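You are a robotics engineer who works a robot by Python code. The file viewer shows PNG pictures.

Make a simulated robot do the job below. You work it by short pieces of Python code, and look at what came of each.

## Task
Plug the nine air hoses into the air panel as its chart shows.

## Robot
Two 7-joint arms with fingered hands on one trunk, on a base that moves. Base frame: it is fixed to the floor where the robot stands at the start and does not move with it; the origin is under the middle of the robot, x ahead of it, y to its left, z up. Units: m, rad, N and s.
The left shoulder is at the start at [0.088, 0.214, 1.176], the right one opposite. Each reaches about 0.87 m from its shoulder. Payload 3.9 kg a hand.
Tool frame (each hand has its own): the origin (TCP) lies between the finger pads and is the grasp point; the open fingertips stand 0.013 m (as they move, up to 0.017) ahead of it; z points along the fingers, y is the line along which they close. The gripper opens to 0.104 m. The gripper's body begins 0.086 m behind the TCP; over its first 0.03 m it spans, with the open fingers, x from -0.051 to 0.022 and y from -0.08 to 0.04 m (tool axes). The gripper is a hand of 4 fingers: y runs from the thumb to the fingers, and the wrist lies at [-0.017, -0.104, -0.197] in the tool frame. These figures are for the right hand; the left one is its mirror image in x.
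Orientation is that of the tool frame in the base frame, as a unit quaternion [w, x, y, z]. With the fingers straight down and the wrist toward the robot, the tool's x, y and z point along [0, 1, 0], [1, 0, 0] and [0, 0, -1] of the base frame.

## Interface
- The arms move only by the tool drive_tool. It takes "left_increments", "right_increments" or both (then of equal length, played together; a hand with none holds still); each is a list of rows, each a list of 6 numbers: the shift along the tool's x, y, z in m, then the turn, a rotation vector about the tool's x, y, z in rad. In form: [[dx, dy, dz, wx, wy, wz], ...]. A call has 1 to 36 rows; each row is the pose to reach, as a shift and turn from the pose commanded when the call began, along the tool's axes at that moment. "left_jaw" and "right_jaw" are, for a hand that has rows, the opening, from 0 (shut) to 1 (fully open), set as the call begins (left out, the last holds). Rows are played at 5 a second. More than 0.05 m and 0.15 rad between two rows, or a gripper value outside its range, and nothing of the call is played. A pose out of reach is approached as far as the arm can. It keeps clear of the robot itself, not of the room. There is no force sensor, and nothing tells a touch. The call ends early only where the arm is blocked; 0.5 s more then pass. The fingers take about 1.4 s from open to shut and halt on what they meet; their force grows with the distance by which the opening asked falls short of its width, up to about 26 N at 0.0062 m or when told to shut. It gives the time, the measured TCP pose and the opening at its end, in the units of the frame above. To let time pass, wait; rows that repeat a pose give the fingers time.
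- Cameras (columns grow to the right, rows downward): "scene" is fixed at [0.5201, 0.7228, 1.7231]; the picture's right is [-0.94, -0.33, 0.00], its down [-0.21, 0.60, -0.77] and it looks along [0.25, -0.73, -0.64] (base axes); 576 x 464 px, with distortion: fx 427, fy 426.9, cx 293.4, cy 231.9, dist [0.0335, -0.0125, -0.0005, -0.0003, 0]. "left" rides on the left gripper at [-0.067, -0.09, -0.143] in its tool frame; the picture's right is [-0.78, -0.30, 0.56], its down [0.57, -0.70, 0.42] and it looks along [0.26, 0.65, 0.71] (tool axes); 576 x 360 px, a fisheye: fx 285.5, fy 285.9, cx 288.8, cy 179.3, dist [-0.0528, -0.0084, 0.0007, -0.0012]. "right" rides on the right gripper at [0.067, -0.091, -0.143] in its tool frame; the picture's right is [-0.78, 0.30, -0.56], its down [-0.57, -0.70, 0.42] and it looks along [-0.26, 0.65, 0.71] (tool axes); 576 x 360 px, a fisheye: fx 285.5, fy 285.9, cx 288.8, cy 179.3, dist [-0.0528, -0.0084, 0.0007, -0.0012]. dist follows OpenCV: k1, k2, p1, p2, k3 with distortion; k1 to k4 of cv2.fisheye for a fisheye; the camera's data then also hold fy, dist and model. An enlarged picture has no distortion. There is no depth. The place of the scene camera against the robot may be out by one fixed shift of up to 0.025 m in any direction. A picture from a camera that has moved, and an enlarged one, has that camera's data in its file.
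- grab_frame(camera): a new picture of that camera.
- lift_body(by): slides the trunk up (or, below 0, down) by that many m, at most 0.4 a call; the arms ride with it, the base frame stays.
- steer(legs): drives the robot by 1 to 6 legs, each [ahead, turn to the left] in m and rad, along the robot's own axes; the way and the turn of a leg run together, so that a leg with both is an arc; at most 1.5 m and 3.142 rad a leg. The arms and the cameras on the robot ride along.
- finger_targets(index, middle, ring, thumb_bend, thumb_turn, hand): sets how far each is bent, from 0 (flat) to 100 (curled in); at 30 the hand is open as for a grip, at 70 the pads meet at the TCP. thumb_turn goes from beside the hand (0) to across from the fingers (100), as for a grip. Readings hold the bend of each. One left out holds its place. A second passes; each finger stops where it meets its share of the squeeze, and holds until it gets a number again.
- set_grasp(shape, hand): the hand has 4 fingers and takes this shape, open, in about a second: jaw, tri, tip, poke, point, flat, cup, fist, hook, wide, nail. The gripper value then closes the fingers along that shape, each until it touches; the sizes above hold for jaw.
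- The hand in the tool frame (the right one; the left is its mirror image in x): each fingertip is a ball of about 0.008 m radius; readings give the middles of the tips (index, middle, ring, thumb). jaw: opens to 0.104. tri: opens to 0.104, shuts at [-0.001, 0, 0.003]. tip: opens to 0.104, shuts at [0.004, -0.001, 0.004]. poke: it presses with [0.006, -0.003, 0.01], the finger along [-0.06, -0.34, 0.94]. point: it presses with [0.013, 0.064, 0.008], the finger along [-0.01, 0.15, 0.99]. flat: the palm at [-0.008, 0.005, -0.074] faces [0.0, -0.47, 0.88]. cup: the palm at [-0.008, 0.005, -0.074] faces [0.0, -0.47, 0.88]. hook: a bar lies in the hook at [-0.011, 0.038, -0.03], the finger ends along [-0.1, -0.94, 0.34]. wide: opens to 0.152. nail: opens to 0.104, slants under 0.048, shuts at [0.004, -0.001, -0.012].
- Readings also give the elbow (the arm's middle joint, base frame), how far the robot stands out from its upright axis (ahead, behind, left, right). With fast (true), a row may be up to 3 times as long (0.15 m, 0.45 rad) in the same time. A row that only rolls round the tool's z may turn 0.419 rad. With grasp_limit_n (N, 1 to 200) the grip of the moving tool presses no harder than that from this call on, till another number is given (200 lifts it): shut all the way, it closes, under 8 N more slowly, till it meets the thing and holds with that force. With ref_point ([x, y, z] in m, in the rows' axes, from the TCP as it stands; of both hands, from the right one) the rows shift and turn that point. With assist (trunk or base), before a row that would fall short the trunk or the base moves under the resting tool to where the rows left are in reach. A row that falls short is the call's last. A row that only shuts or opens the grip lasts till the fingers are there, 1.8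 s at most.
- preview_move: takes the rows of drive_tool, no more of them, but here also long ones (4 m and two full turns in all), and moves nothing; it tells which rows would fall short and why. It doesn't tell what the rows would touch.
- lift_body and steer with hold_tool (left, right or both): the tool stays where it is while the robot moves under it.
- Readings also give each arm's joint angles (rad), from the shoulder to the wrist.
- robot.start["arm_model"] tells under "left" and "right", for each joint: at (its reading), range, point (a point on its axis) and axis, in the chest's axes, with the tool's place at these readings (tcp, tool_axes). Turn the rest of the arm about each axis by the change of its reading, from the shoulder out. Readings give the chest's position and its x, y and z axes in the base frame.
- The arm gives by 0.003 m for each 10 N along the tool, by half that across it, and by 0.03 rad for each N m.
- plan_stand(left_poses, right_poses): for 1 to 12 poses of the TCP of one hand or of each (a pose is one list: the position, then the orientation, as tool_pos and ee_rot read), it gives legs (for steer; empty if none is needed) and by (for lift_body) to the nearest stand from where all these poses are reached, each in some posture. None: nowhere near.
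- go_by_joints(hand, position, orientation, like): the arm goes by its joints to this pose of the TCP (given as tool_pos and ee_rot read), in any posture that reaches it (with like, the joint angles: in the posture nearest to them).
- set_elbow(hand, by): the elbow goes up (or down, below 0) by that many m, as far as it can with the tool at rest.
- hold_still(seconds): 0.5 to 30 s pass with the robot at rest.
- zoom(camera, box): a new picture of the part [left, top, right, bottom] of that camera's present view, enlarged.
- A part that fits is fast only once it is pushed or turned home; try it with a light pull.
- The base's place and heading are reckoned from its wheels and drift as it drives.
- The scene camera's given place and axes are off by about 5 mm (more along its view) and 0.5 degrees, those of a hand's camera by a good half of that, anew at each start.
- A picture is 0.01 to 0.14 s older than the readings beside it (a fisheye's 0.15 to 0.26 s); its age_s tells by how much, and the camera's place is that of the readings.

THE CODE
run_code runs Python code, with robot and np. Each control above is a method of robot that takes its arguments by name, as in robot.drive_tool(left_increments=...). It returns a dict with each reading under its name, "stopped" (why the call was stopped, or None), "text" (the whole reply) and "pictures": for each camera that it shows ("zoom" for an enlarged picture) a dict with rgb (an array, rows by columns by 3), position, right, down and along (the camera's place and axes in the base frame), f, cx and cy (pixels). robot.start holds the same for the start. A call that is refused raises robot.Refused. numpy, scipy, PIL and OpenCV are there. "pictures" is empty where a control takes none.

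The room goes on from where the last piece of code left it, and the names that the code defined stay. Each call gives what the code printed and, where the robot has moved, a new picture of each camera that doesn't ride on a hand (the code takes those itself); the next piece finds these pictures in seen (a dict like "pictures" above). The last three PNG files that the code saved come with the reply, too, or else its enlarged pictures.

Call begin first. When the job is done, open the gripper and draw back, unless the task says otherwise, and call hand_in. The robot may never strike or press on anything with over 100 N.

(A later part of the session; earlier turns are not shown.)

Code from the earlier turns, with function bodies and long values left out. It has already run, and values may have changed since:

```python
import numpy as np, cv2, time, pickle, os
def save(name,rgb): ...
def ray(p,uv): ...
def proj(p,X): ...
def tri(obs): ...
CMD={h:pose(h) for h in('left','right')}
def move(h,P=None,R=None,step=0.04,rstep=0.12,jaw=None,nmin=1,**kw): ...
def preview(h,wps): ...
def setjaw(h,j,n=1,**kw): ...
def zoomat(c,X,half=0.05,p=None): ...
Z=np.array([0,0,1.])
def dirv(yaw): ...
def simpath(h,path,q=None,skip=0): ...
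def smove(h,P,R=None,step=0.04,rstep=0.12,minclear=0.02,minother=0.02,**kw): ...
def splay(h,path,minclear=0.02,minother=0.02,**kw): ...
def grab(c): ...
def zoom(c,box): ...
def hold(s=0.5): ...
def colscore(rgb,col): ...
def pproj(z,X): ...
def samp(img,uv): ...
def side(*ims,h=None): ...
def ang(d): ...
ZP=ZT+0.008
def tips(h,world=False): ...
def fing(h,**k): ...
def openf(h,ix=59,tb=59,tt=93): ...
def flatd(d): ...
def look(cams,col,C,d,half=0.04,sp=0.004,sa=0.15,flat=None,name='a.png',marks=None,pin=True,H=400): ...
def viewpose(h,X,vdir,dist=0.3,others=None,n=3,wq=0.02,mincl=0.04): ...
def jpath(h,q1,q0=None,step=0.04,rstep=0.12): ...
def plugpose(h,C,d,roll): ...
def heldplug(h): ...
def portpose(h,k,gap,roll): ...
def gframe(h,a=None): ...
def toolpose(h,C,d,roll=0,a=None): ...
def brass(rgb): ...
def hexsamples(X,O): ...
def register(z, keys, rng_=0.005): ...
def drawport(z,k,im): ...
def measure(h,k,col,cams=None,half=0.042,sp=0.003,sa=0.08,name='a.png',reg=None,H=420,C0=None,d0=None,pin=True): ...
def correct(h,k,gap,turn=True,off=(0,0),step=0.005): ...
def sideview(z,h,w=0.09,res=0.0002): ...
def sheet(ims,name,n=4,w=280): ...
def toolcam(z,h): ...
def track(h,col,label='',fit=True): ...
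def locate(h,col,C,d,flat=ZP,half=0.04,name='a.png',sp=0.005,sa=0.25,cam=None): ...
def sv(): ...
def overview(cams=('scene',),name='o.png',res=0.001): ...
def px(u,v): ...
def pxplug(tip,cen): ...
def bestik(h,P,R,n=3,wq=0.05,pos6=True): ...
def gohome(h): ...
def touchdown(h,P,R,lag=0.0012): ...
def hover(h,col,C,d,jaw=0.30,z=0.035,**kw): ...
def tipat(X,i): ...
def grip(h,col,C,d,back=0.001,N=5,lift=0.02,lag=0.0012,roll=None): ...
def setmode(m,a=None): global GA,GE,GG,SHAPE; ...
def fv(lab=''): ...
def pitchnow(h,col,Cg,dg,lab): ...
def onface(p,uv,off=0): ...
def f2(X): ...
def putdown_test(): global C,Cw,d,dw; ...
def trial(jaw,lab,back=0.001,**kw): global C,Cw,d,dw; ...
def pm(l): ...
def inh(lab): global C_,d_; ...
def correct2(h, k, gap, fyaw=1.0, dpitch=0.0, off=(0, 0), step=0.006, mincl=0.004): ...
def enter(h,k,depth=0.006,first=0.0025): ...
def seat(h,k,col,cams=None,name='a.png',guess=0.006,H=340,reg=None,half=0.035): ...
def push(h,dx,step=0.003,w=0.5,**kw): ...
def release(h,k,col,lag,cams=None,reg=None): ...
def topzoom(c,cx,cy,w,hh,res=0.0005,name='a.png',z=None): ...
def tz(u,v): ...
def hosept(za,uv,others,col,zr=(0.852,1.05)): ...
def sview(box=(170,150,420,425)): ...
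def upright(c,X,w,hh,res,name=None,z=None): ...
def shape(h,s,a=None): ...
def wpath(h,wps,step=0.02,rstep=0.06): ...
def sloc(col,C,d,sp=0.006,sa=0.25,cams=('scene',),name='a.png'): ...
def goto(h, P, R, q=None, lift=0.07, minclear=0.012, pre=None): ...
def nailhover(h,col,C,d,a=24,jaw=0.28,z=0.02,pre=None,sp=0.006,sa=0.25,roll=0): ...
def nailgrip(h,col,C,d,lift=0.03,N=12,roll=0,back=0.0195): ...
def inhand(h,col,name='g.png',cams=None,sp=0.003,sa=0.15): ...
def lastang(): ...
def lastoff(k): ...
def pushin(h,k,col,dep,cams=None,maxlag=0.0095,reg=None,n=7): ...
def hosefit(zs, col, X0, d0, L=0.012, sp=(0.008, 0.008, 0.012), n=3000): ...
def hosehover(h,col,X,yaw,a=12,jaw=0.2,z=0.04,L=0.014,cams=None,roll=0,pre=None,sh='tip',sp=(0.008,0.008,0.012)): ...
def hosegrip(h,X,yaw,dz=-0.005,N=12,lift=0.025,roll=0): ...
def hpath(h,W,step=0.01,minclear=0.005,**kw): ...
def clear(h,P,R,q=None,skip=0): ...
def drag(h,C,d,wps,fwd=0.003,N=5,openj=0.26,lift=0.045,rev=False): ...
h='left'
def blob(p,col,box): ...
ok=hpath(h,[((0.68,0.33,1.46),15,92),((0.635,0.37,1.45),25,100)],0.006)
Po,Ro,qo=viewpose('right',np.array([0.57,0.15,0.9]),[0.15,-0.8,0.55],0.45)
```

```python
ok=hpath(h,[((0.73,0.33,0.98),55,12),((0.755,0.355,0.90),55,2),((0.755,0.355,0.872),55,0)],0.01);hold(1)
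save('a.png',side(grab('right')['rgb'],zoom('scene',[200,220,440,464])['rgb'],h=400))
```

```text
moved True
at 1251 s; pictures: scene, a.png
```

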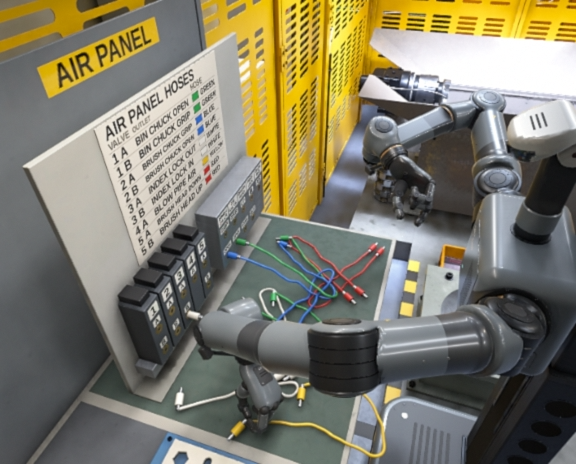

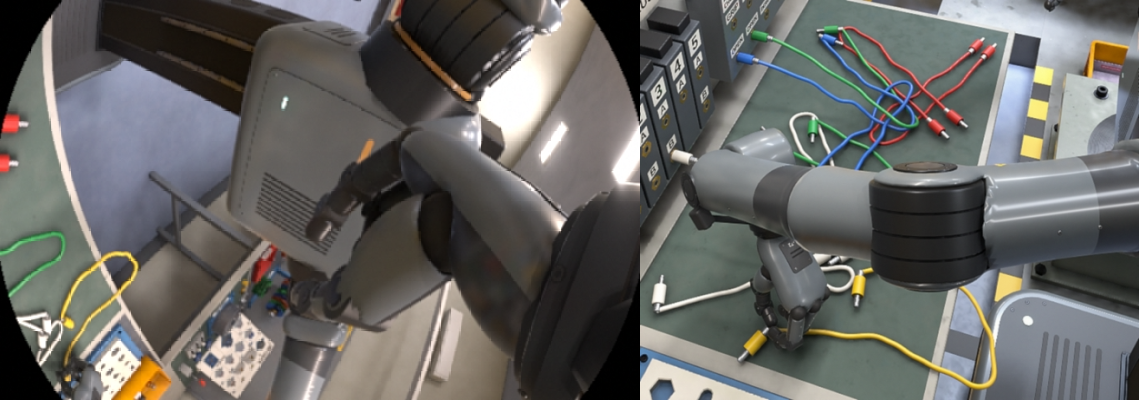

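```python
src='''
def setdown(h,C,yaw,jaw=0.25,up=0.05):
    P,R=toolpose(h,np.array([C[0],C[1],ZP])-dirv(yaw)*0.0195,dirv(yaw),0)
    if not smove(h,P+Z*0.012,R,step=0.012,minclear=-0.001,minother=0.012): return False
    move(h,P+Z*0.002,R,step=0.005);hold();setjaw(h,jaw);hold();move(h,P+Z*up,R,step=0.012);return True
'''
open('/workdir/lib31.py','w').write(src);exec(src)
print(setdown(h,(0.815,0.37),20));P,R=CMD[h];move(h,P+[-0.03,0,0.08],R);print(gohome(h))
X0=np.array([0.72,-0.1,0.87]);Po,Ro,qo=viewpose('right',X0,[-0.1,-0.6,0.8],0.30);print(splay('right',jpath('right',qo),minclear=0.015));hold()
overview()
```

```text
True
True
view right cost 0.000 dir [-0.1 -0.6  0.8] dist 0.30 q [ 1.29  1.78 -1.34  2.18 -0.52  1.31  0.03] P [ 0.625 -0.121  1.046]
True
at 1264 s; pictures: scene, o.png
```

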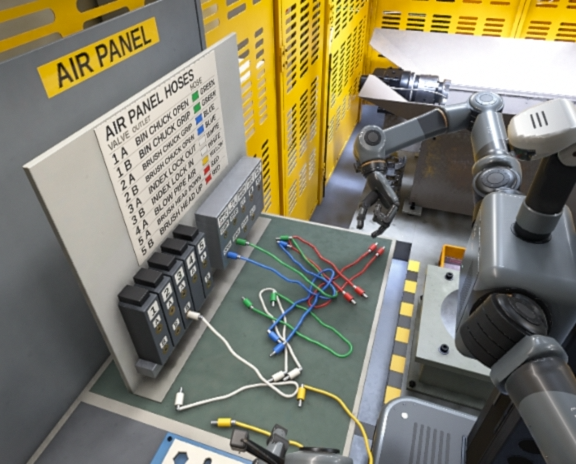

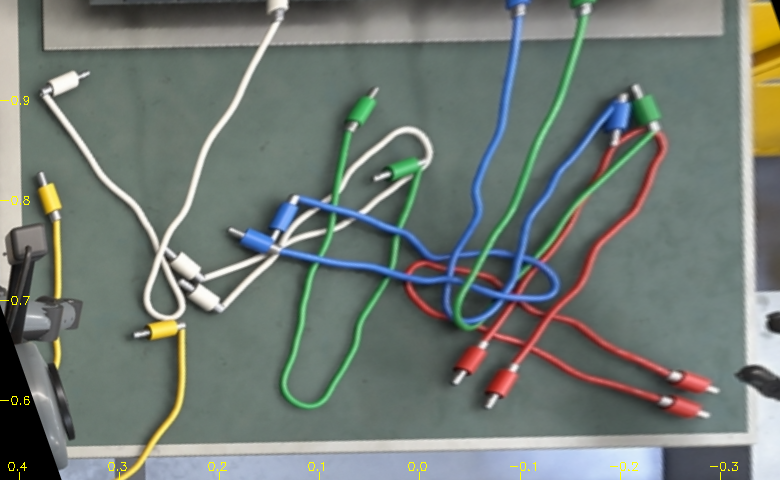

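```python
h='right';X,d=hosehover(h,'b',(0.718,-0.122,0.872),0,z=0.04)
```

```text
hose [ 0.718  -0.127   0.8659] (21.5, 1.6) score 1.7
at 1270 s; pictures: scene, a.png
```

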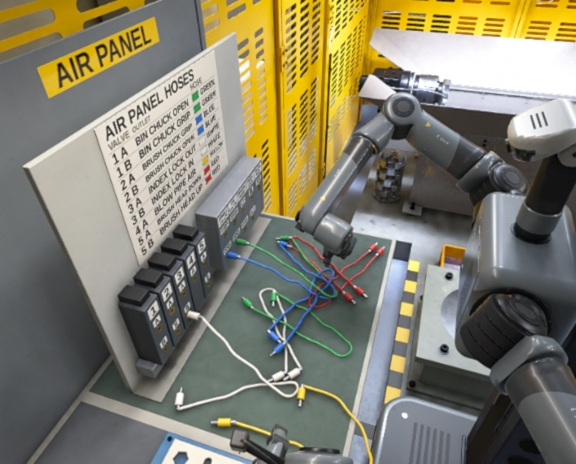

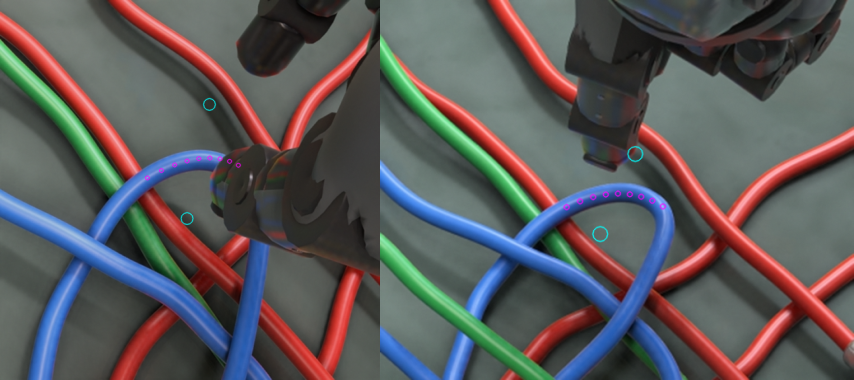

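```python
hosegrip(h,(0.716,-0.127,0.868),3,dz=-0.0045)
save('a.png',side(zoomat(h,tips(h,True).mean(0),0.05)['rgb'],zoomat('scene',tips(h,True).mean(0),0.08)['rgb'],h=380))
```

```text
tips [ 7.   4.4  4.4  0.5 -7.7  3.9]
at 1276 s; pictures: scene, a.png
```

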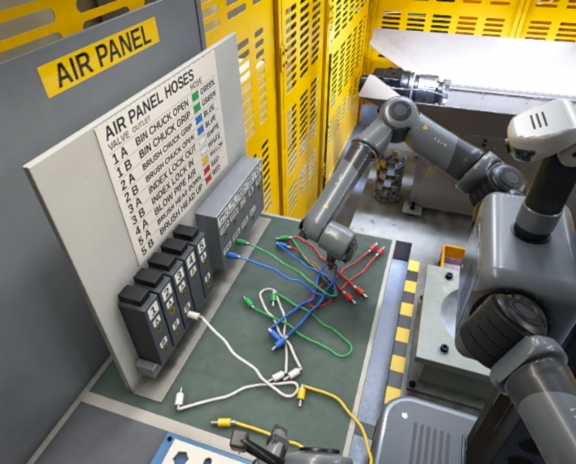

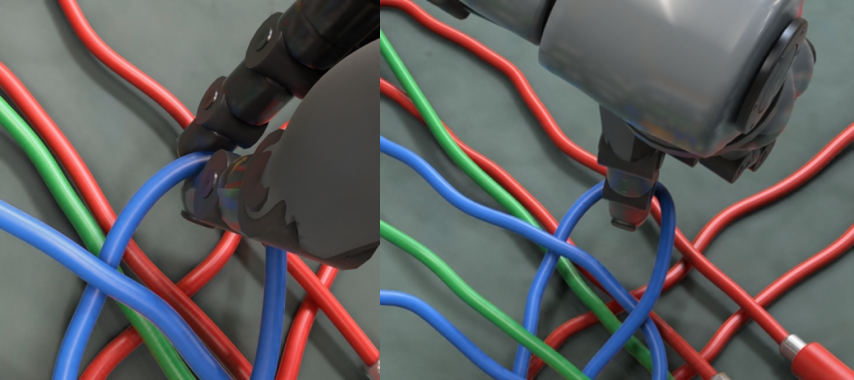

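```python
hpath(h,[((0.712,-0.20,0.925),3,12),((0.71,-0.26,0.99),3,28)],0.01);hold();print(tips(h))
save('s.png',zoomat('scene',(0.76,-0.08,0.9),0.2)['rgb'])
```

```text
moved True
[[ 0.007   0.0044  0.0044]
 [-0.001  -0.0086  0.004 ]]
at 1280 s; pictures: scene, s.png
```

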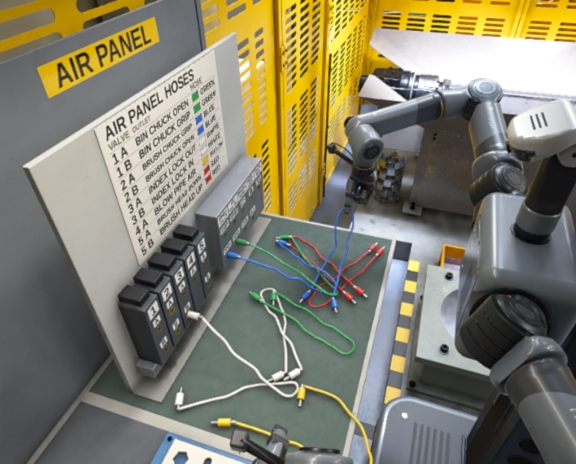

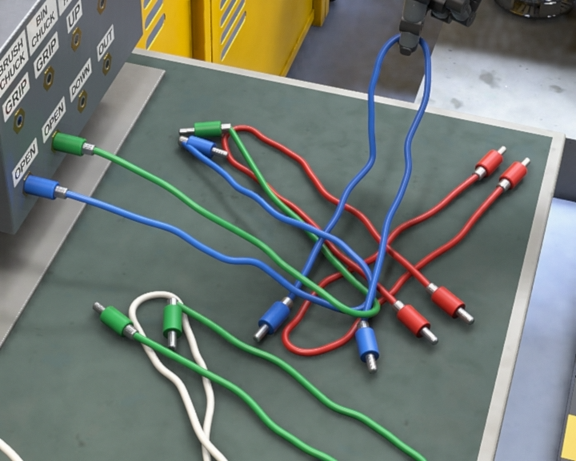

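```python
hpath(h,[((0.715,-0.31,1.04),3,38),((0.72,-0.33,1.09),3,48)],0.008);hold();print(tips(h))
save('s.png',zoomat('scene',(0.76,-0.12,0.92),0.2)['rgb'])
```

```text
moved True
[[ 0.007   0.0044  0.0044]
 [-0.001  -0.0086  0.004 ]]
at 1285 s; pictures: scene, s.png
```

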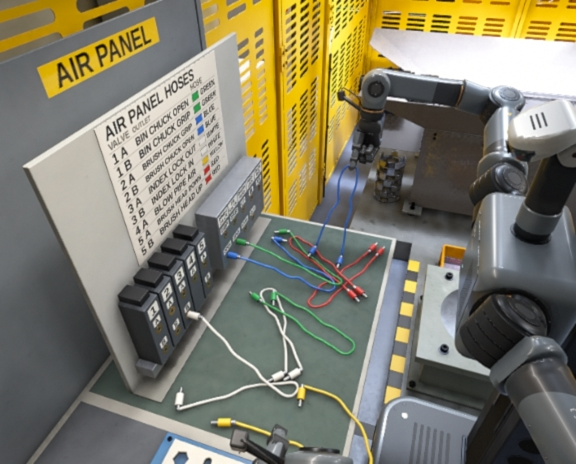

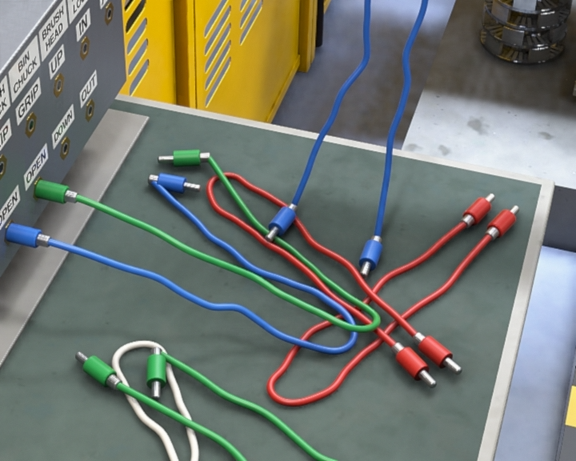

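```python
ok=hpath(h,[((0.74,-0.29,1.17),-5,68),((0.78,-0.25,1.21),-30,82),((0.83,-0.25,1.21),-50,85)],0.008);hold(4)
zs=zoomat('scene',(0.83,-0.24,0.93),0.1);save('s.png',zs['rgb']);save('r.png',grab('right')['rgb'])
wps=[toolpose(h,c,dirv(y_),r) for c,y_,r in (((0.83,-0.25,1.18),-50,85),((0.785,-0.245,1.15),-50,80),((0.72,-0.23,1.09),-50,65),((0.65,-0.21,1.01),-50,45),((0.595,-0.195,0.92),-50,20),((0.58,-0.19,0.88),-50,5))]
path=wpath(h,wps,0.03);print(simpath(h,path));print(preview(h,path)['text'][:300])
```

```text
moved True
{'err': np.float64(0.0), 'marg': 0.14, 'clear': (0.019, (0, 0)), 'other': 0.498, 'jump': 0.13, 'q': array([ 1.58,  1.16, -1.77,  2.14, -1.29,  1.64,  0.8 ])}
every row is in reach
right fingertips at the last pose, as now bent (base frame): [[0.577, -0.195, 0.879], [0.565, -0.169, 0.936], [0.558, -0.15, 0.94], [0.584, -0.183, 0.879]]
at 1297 s; pictures: scene, s.png, r.png
```

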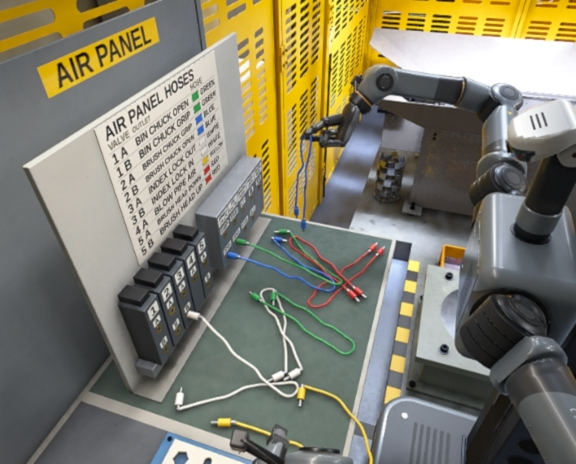

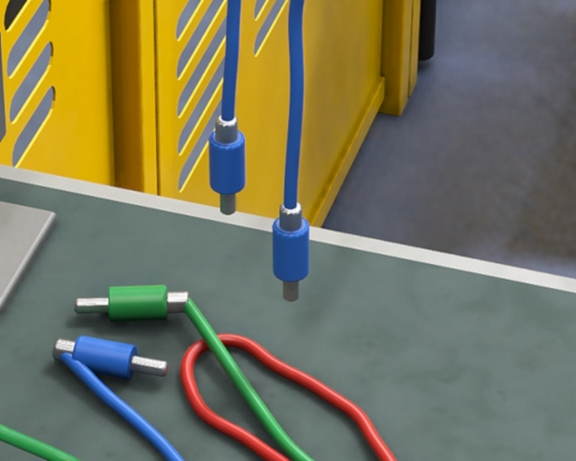

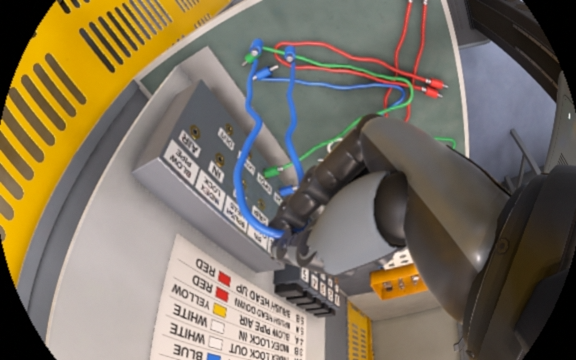

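```python
pr=grab('right');print(tri([(zs,(227,163)),(pr,(255,48))]),tri([(zs,(291,250)),(pr,(290,53))]),tips(h,True))
```

```text
(array([ 0.8723, -0.28  ,  0.9282]), [0.0015208231736377443, 0.001520823173637934]) (array([ 0.8333, -0.2468,  0.9149]), [0.0034489490588821723, 0.003448949058882135]) [[ 0.8309 -0.2509  1.2039]
 [ 0.8295 -0.245   1.2172]]
at 1300 s; pictures: none, as the robot has not moved
```

```python
W=(((0.835,-0.262,1.185),-50,85),((0.785,-0.258,1.152),-50,82),((0.745,-0.25,1.125),-50,75),((0.70,-0.24,1.08),-50,62),((0.64,-0.22,1.005),-50,43))
hpath(h,W,0.008);hold();save('s.png',zoomat('scene',(0.75,-0.22,0.9),0.17)['rgb'])
```

```text
moved True
at 1310 s; pictures: scene, s.png
```

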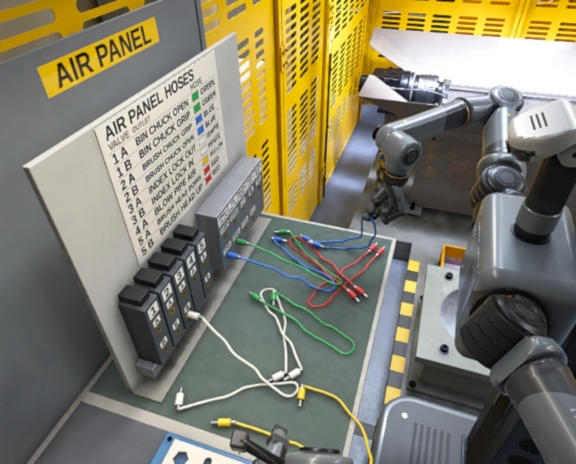

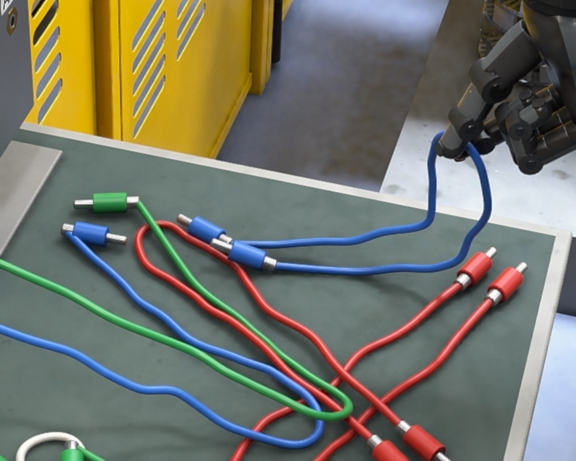

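```python
ok=hpath(h,(((0.595,-0.205,0.93),-50,20),((0.582,-0.20,0.888),-50,5)),0.008);hold()
if ok:
    setjaw(h,0.22);P,R=CMD[h];move(h,P+Z*0.07,R,step=0.015)
    X0=np.array([0.74,-0.1,0.87]);Po,Ro,qo=viewpose('right',X0,[-0.2,-0.45,0.87],0.38);print(splay('right',jpath('right',qo),minclear=0.015));hold()
    zr=zoomat('right',X0,0.18);zs=zoomat('scene',X0,0.16);save('a.png',zr['rgb']);save('b.png',zs['rgb'])
overview()
```

```text
moved True
view right cost 0.000 dir [-0.2  -0.45  0.87] dist 0.38 q [ 1.74  1.63 -1.51  2.12 -0.92  1.54  0.82] P [ 0.643 -0.175  1.05 ]
True
at 1320 s; pictures: scene, a.png, b.png, o.png
```

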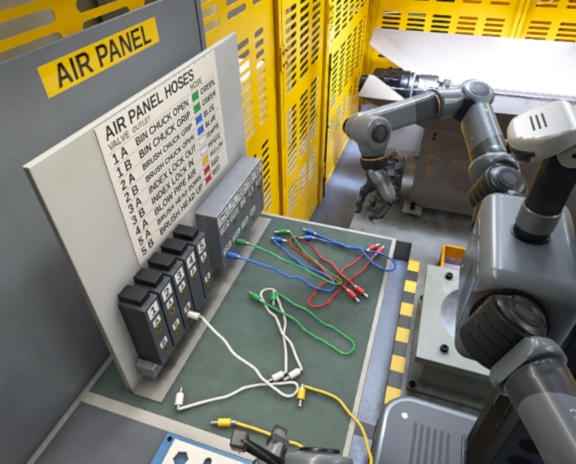

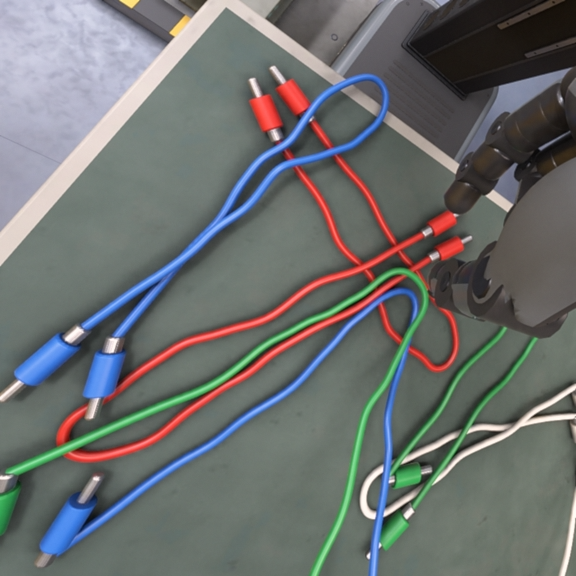

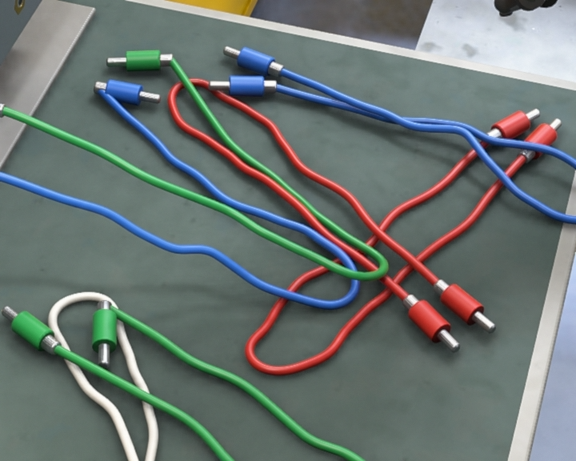

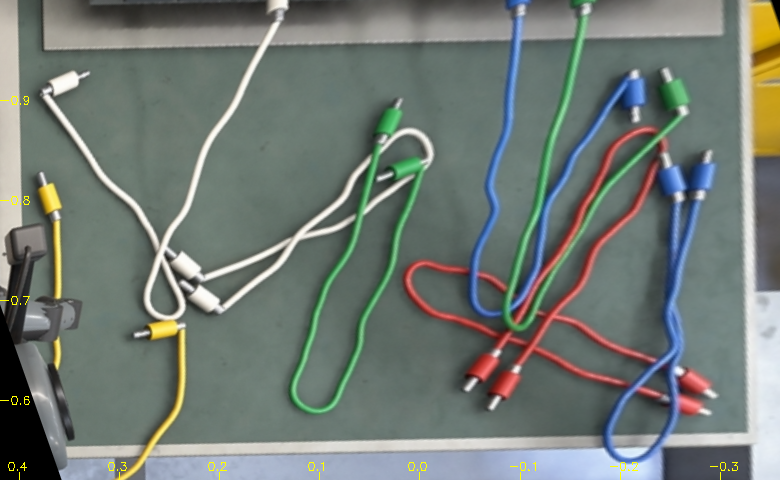

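```python
for nm,uv in (('apex',(403,293)),('l1',(416,312)),('l2',(408,345)),('l3',(392,400)),('r1',(370,307))):
    print(nm,hosept(zr,uv,[zs],'b',(0.852,0.95)))
X,d=hosehover('right','b',(0.72,-0.045,0.87),-5,z=0.04)
```

```text
apex (array([ 0.6922, -0.0863,  0.8685]), 3.0)
l1 (array([ 0.6994, -0.0759,  0.8875]), 3.3)
l2 (array([ 0.7313, -0.0506,  0.863 ]), 2.9)
l3 (array([ 0.7727, -0.0505,  0.8825]), 2.9)
r1 (array([ 0.7161, -0.1054,  0.863 ]), 3.2)
hose [ 0.7189 -0.0573  0.8546] (9.8, 14.0) score 2.6
at 1325 s; pictures: scene, a.png
```

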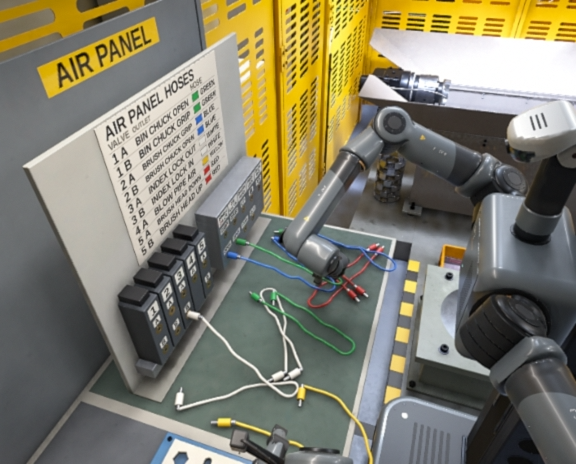

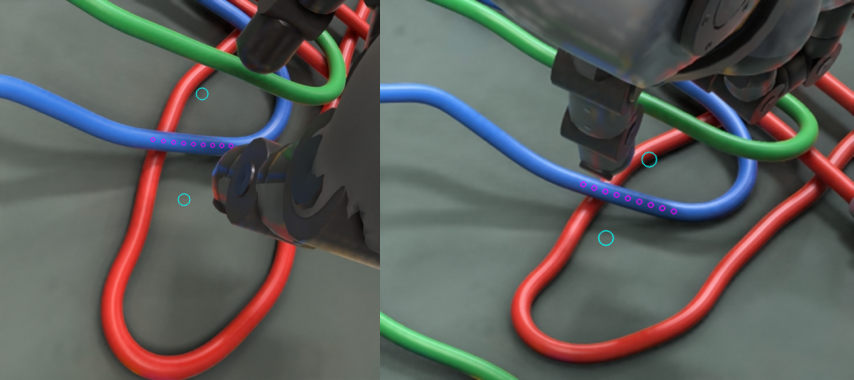

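```python
X0=np.array([0.765,-0.052,0.878])
Po,Ro,qo=viewpose('left',X0,[-0.2,0.85,0.45],0.33);print(splay('left',jpath('left',qo),minclear=0.015))
X,d=hosehover('right','b',X0,-3,z=0.045,cams=['right','left'],L=0.02)
```

```text
view left cost 0.002 dir [-0.16  0.87  0.47] dist 0.34 q [ 1.77  1.79 -2.37  2.22 -0.27  1.13 -1.83] P [0.587 0.114 1.008]
True
hose [ 0.7647 -0.0571  0.8674] (6.8, 32.4) score 2.4
at 1331 s; pictures: scene, a.png
```

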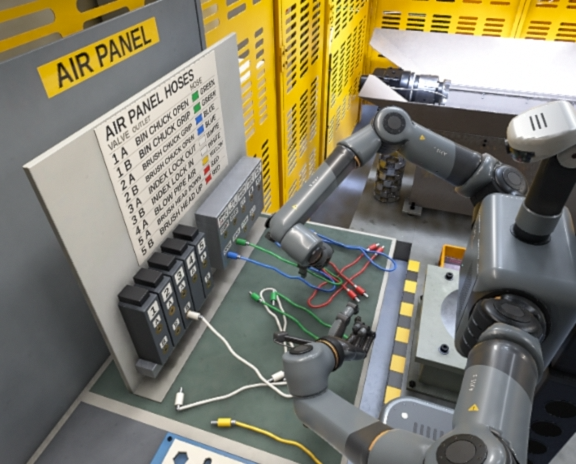

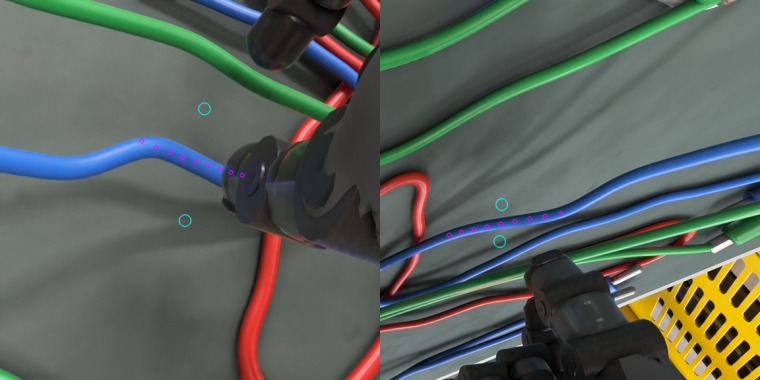

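```python
h='right';print(gohome('left'))
hosegrip(h,(0.775,-0.056,0.874),0,dz=-0.007,lift=0.012)
hpath(h,[((0.775,0.0,0.905),-15,0),((0.80,0.07,0.95),-35,5)],0.01);hold()
save('s.png',zoomat('scene',(0.8,-0.03,0.9),0.17)['rgb']);save('l.png',grab('left')['rgb'])
```

```text
True
tips [ 7.5  3.3  4.1  0.7 -4.4  3.4]
moved True
at 1344 s; pictures: scene, s.png, l.png
```

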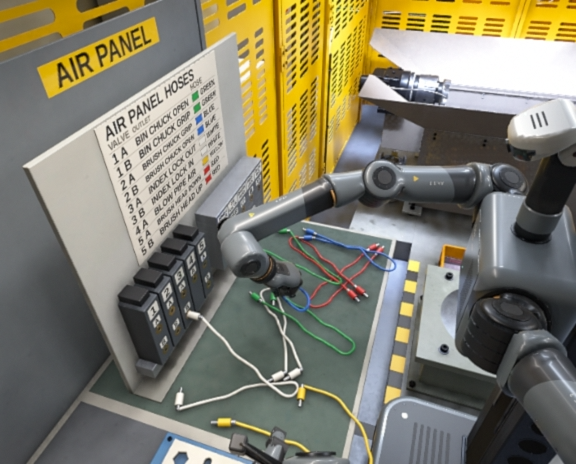

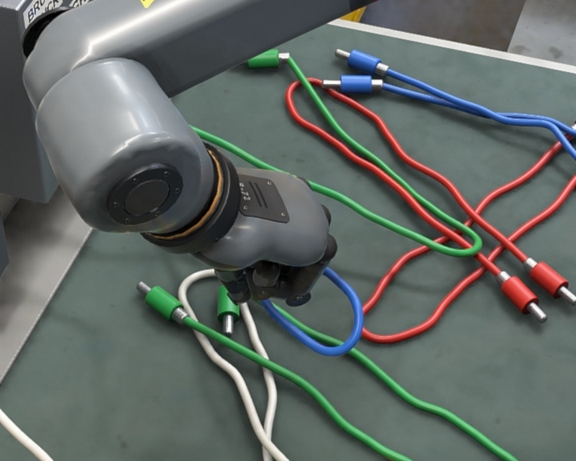

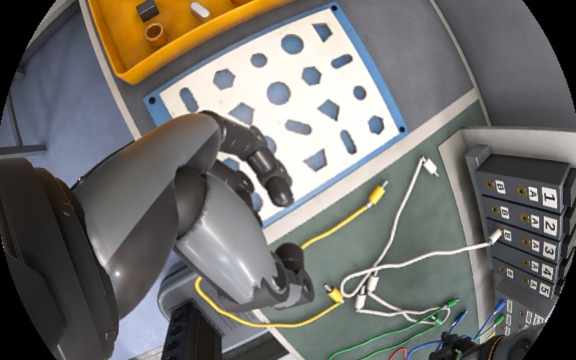

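```python
hpath(h,[((0.825,0.095,1.02),-40,20),((0.84,0.09,1.07),-30,40)],0.01);hold()
Po,Ro,qo=viewpose('left',np.array([0.83,0.0,0.92]),[-0.55,0.7,0.4],0.40);print(splay('left',jpath('left',qo),minclear=0.015));hold()
save('s.png',zoomat('scene',(0.8,-0.0,0.95),0.2)['rgb']);save('l.png',grab('left')['rgb'])
```

```text
moved True
view left cost 0.003 dir [-0.53  0.73  0.42] dist 0.40 q [ 0.78  1.87 -1.02  2.22  0.05  0.81  0.78] P [0.7   0.133 1.061]
True
at 1357 s; pictures: scene, s.png, l.png
```

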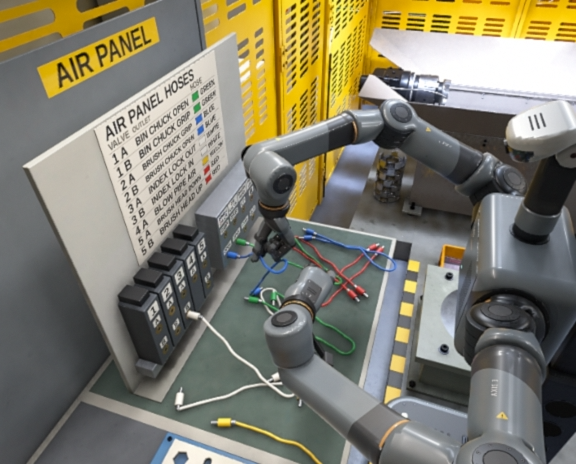

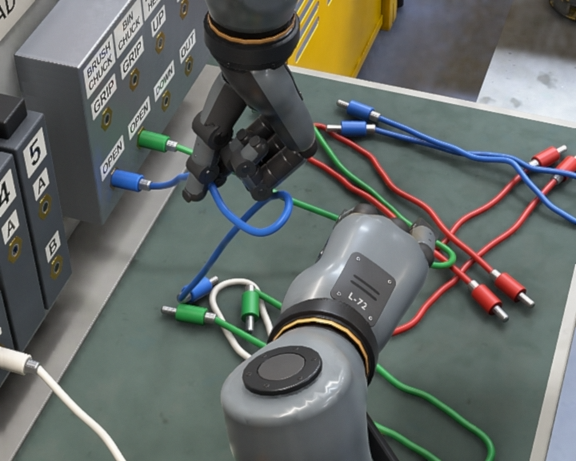

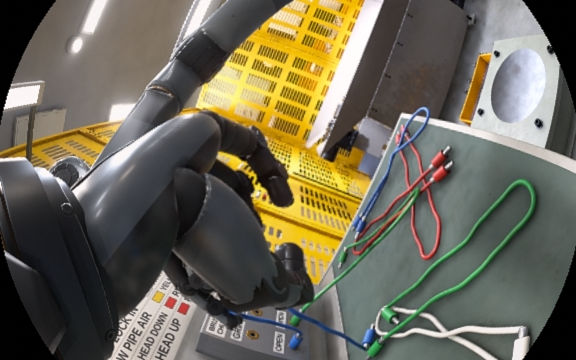

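```python
P,R=CMD['left'];smove('left',P+[-0.03,0.12,0.02],R);print(gohome('left'))
ok=hpath(h,[((0.815,0.075,0.99),-35,15),((0.79,0.06,0.93),-30,0),((0.785,0.055,0.90),-30,0)],0.01);hold()
if ok:
    setjaw(h,0.22);P,R=CMD[h];move(h,P+Z*0.06,R,step=0.015)
    X0=np.array([0.80,0.02,0.87]);Po,Ro,qo=viewpose('right',X0,[-0.75,-0.35,0.55],0.33);print(splay('right',jpath('right',qo),minclear=0.015));hold()
    zr=zoomat('right',X0,0.13);zs=zoomat('scene',X0,0.13);save('a.png',zr['rgb']);save('b.png',zs['rgb'])
```

```text
True
moved True
view right cost 0.002 dir [-0.75 -0.34  0.57] dist 0.33 q [ 1.53  0.91 -1.34  2.29 -1.95  1.22  2.18] P [0.652 0.01  0.937]
True
at 1377 s; pictures: scene, a.png, b.png
```

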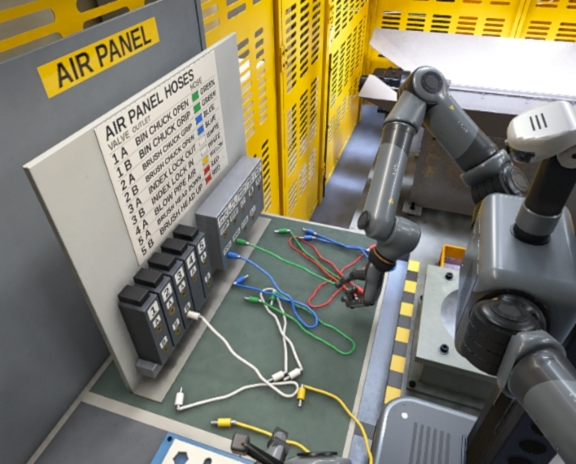

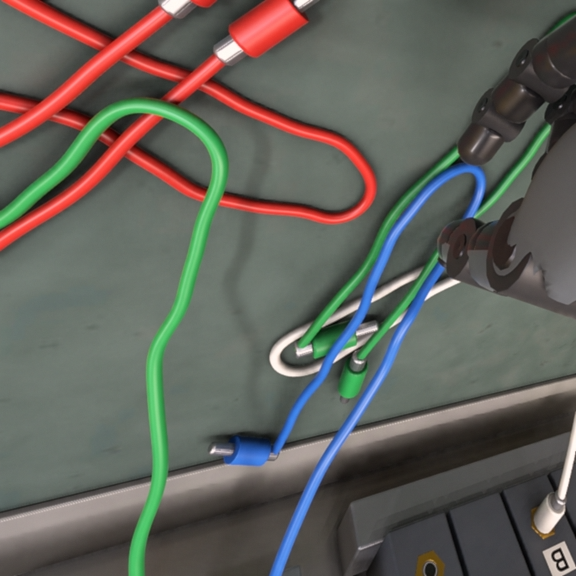

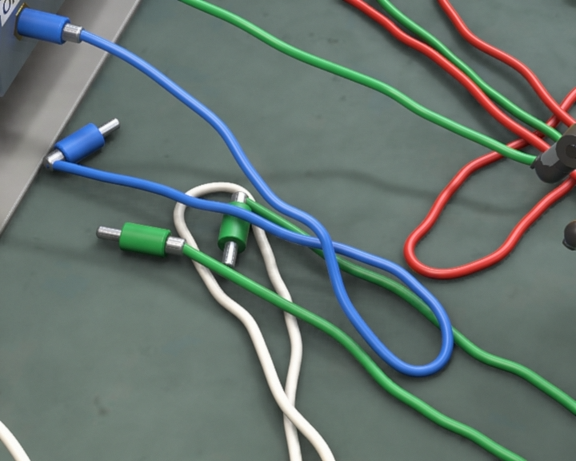

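```python
for nm,uv in (('f0',(292,418)),('f1',(325,368)),('f2',(352,330)),('f3',(372,285)),('f4',(392,240)),('f5',(425,195)),('hp',(475,172)),('a1',(428,285)),('a2',(395,345)),('a3',(355,415)),('a4',(310,490))):
    d_=ray(zr,uv);zz=np.arange(0.852,0.96,0.0005);X=zr['position']+d_*((zz-zr['position'][2])/d_[2])[:,None]
    m=(colscore(zs['rgb'],'b')>0.5).astype(np.uint8);dt=cv2.distanceTransform(m,cv2.DIST_L2,5);v=samp(dt,proj(zs,X).astype(np.float32)[None])[0]
    pk=[i for i in range(1,len(v)-1) if v[i]>3 and v[i]>=v[max(0,i-8):i+9].max()];print(nm,[X[i].round(3) for i in pk][:3])
```

```text
f0 [array([0.911, 0.01 , 0.864]), array([ 0.845, -0.009,  0.899])]
f1 [array([0.852, 0.016, 0.869]), array([0.823, 0.006, 0.887])]
f2 [array([0.812, 0.021, 0.873]), array([0.799, 0.015, 0.882])]
f3 [array([0.775, 0.023, 0.871])]
f4 [array([0.742, 0.024, 0.87 ])]
f5 [array([0.713, 0.036, 0.865])]
hp [array([0.695, 0.061, 0.865])]
a1 [array([0.763, 0.05 , 0.885]), array([0.752, 0.042, 0.894])]
a2 [array([0.802, 0.04 , 0.893]), array([0.789, 0.033, 0.902])]
a3 [array([0.865, 0.034, 0.894]), array([0.826, 0.018, 0.915])]
a4 [array([0.918, 0.018, 0.906]), array([0.86 , 0.001, 0.93 ])]
at 1377 s; pictures: none, as the robot has not moved
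```

```python
P,R=CMD[h];move(h,P+Z*0.06,R)
X,d=hosehover(h,'b',(0.748,0.0238,0.870),-3,z=0.04,sp=(0.004,0.004,0.002))
if X is not None and abs(X[1]-0.0238)<0.006:
    hosegrip(h,(X[0],X[1],0.870),-3,dz=-0.006,lift=0.02)
    hpath(h,[((0.72,0.0,0.93),0,5),((0.72,0.02,1.02),5,25)],0.01);hold()
save('s.png',zoomat('scene',(0.8,0.03,0.93),0.2)['rgb'])
```

```text
hose [0.7478 0.0203 0.8661] (-13.2, -8.3) score 1.9
tips [ 6.5  3.6  3.9 -0.1 -7.4  3. ]
moved True
at 1394 s; pictures: scene, a.png, s.png
```

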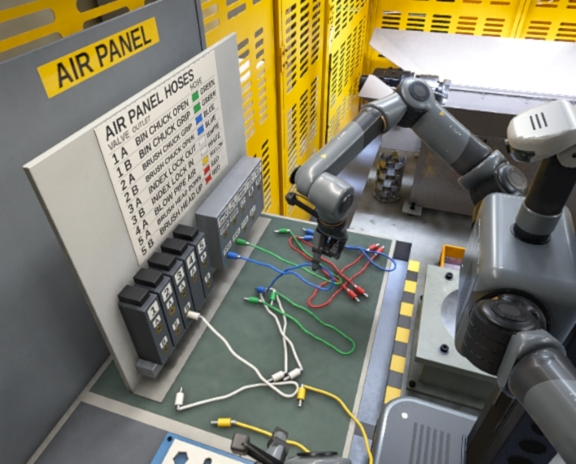

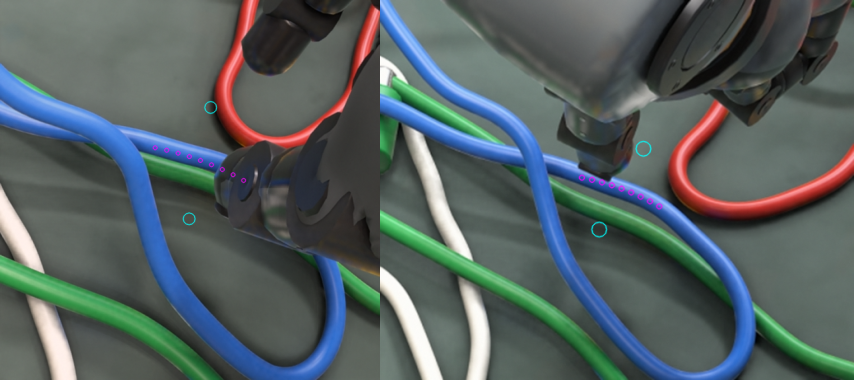

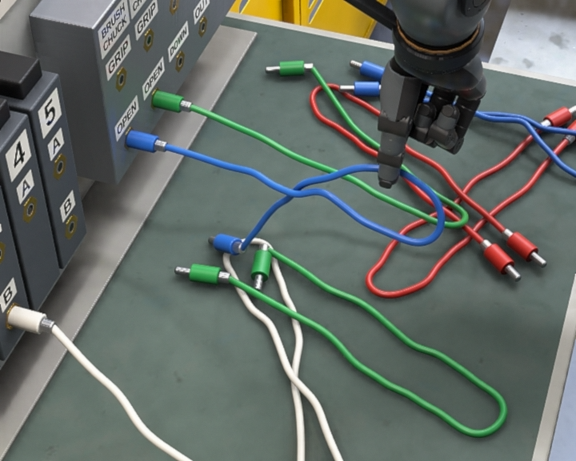

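```python
hpath(h,[((0.72,0.02,1.08),0,30),((0.705,0.055,1.085),-40,30)],0.008);hold(2)
Po,Ro,qo=viewpose('left',np.array([0.78,0.0,0.92]),[0.1,0.9,0.35],0.45,mincl=0.05);print(splay('left',jpath('left',qo),minclear=0.015));hold()
save('s.png',zoomat('scene',(0.78,0.0,0.95),0.2)['rgb']);save('l.png',zoomat('left',(0.78,0.0,0.95),0.2)['rgb'])
```

```text
moved True
view left cost 0.000 dir [0.1  0.93 0.36] dist 0.45 q [ 1.56  1.72 -1.98  1.54 -0.66  1.36 -1.86] P [0.733 0.324 0.957]
True
at 1405 s; pictures: scene, s.png, l.png
```

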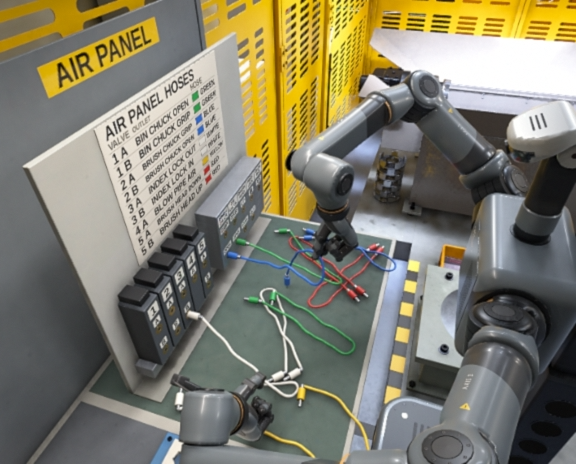

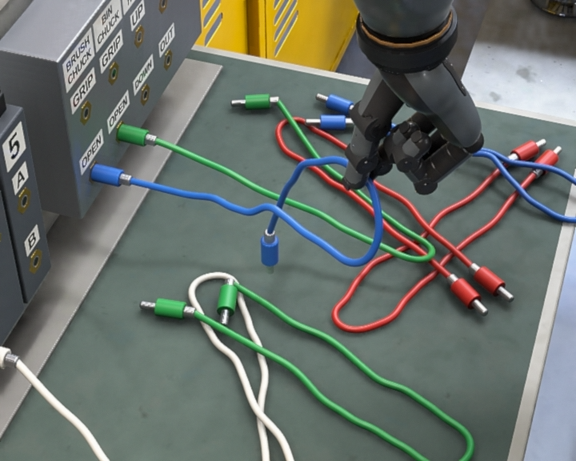

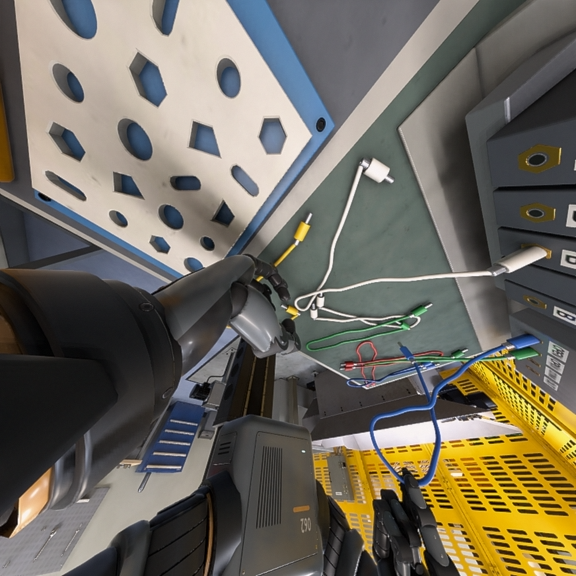

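```python
zs=zoomat('scene',(0.78,0.0,0.95),0.2);zl=zoomat('left',(0.78,0.0,0.95),0.2)
u1=blob(zs,'b',(240,232,300,290));u2=blob(zl,'b',(395,340,420,362));print(u1,u2,tri([(zs,u1),(zl,u2)]),tips(h,True).mean(0))
```

```text
(np.int64(271), np.int64(253)) (np.int64(406), np.int64(352)) (array([ 0.8   , -0.0104,  0.905 ]), [0.0003696155812602144, 0.0003696155812603593]) [0.7048 0.0566 1.0853]
at 1406 s; pictures: 2125_zoom.png, 2127_zoom.png
```

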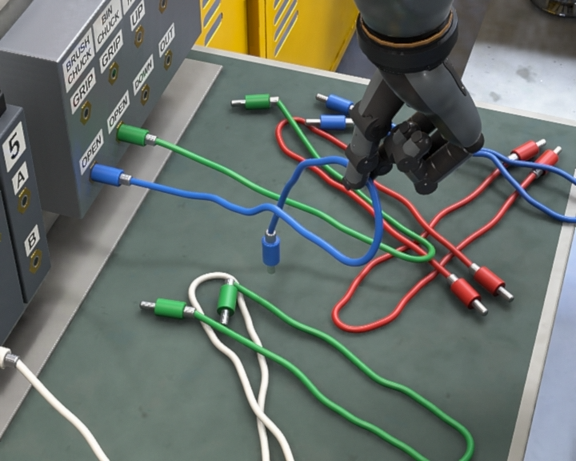

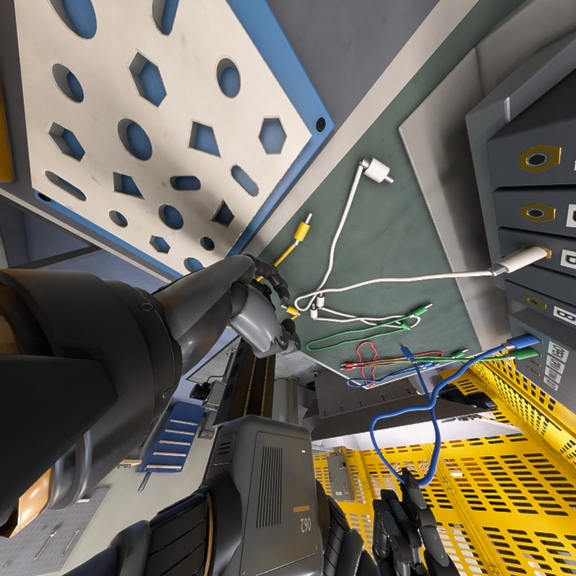

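```python
ok=hpath(h,[((0.75,-0.018,1.08),-40,30)],0.006);hold(2)
ok=ok and hpath(h,[((0.75,-0.018,1.062),-40,30),((0.726,0.005,1.046),-41,28),((0.703,0.037,1.0),-42,20),((0.674,0.065,0.94),-42,8),((0.658,0.08,0.885),-42,0)],0.007);hold()
save('s.png',zoomat('scene',(0.78,0.0,0.88),0.15)['rgb']);save('l.png',zoomat('left',(0.78,0.0,0.88),0.1)['rgb'])
```

```text
moved True
moved True
at 1421 s; pictures: scene, s.png, l.png
```

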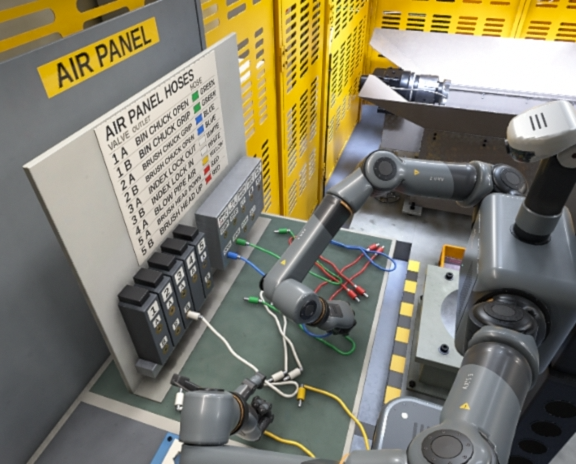

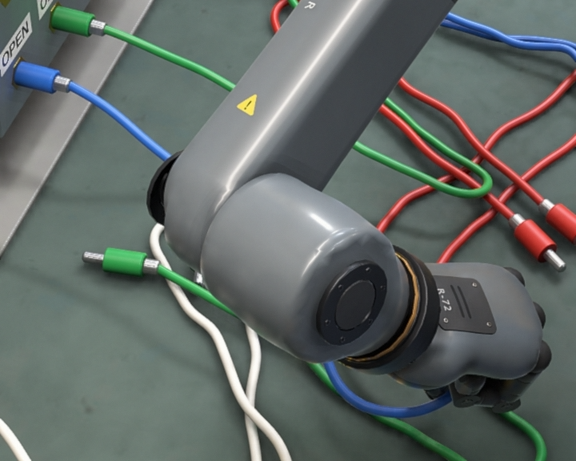

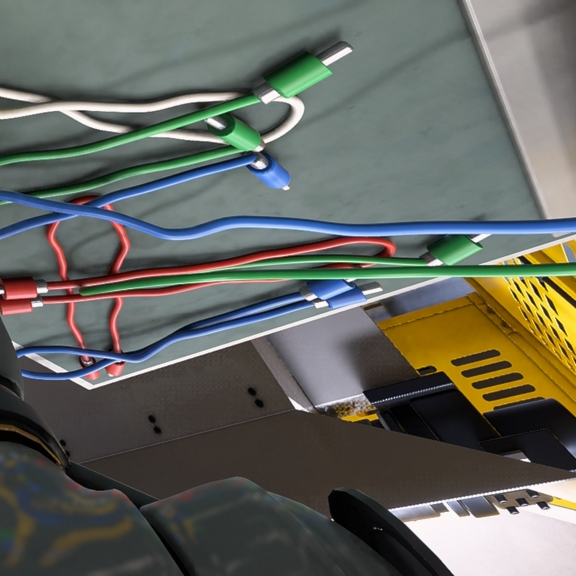

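```python
setjaw(h,0.22);P,R=CMD[h];move(h,P+Z*0.08,R,step=0.015);move(h,P+[0,-0.1,0.16],R);print(gohome(h));hold();overview()
```

```text
True
at 1432 s; pictures: scene, o.png
```

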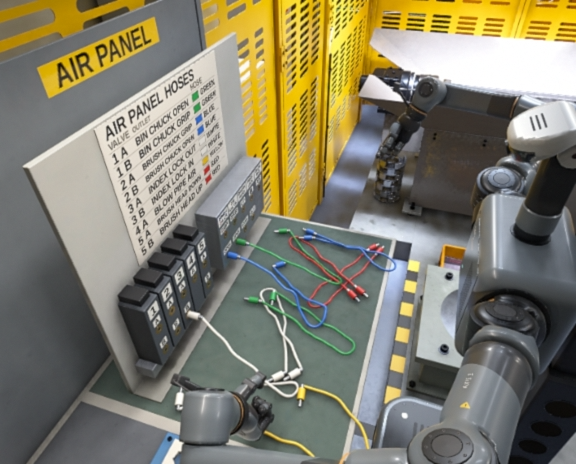

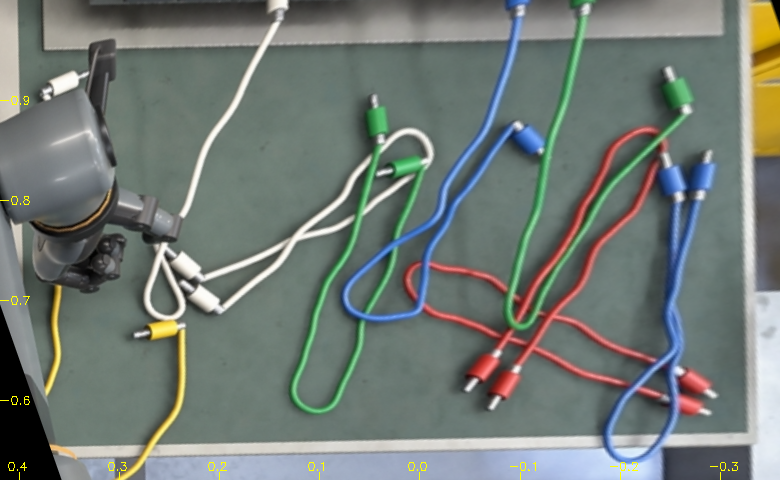

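```python
src='''
def hose3d(za,zb,col,uvs,zr=(0.852,0.98)):
    m=(colscore(zb['rgb'],col)>0.5).astype(np.uint8);dt=cv2.distanceTransform(m,cv2.DIST_L2,5)
    for uv in uvs:
        d_=ray(za,uv);zz=np.arange(zr[0],zr[1],0.0005);X=za['position']+d_*((zz-za['position'][2])/d_[2])[:,None]
        v=samp(dt,proj(zb,X).astype(np.float32)[None])[0];pk=[i for i in range(len(v)) if v[i]>1.9 and v[i]>=v[max(0,i-8):i+9].max()];pk=[i for j,i in enumerate(pk) if j==0 or i-pk[j-1]>8]
        print(uv,[X[i].round(3) for i in pk][:3])
'''
open('/workdir/lib32.py','w').write(src);exec(src)
X0=np.array([0.79,-0.03,0.87]);zs=zoomat('scene',X0,0.12);zl=zoomat('left',X0,0.12);save('a.png',zs['rgb']);save('b.png',zl['rgb'])
```

```text
at 1432 s; pictures: a.png, b.png
```

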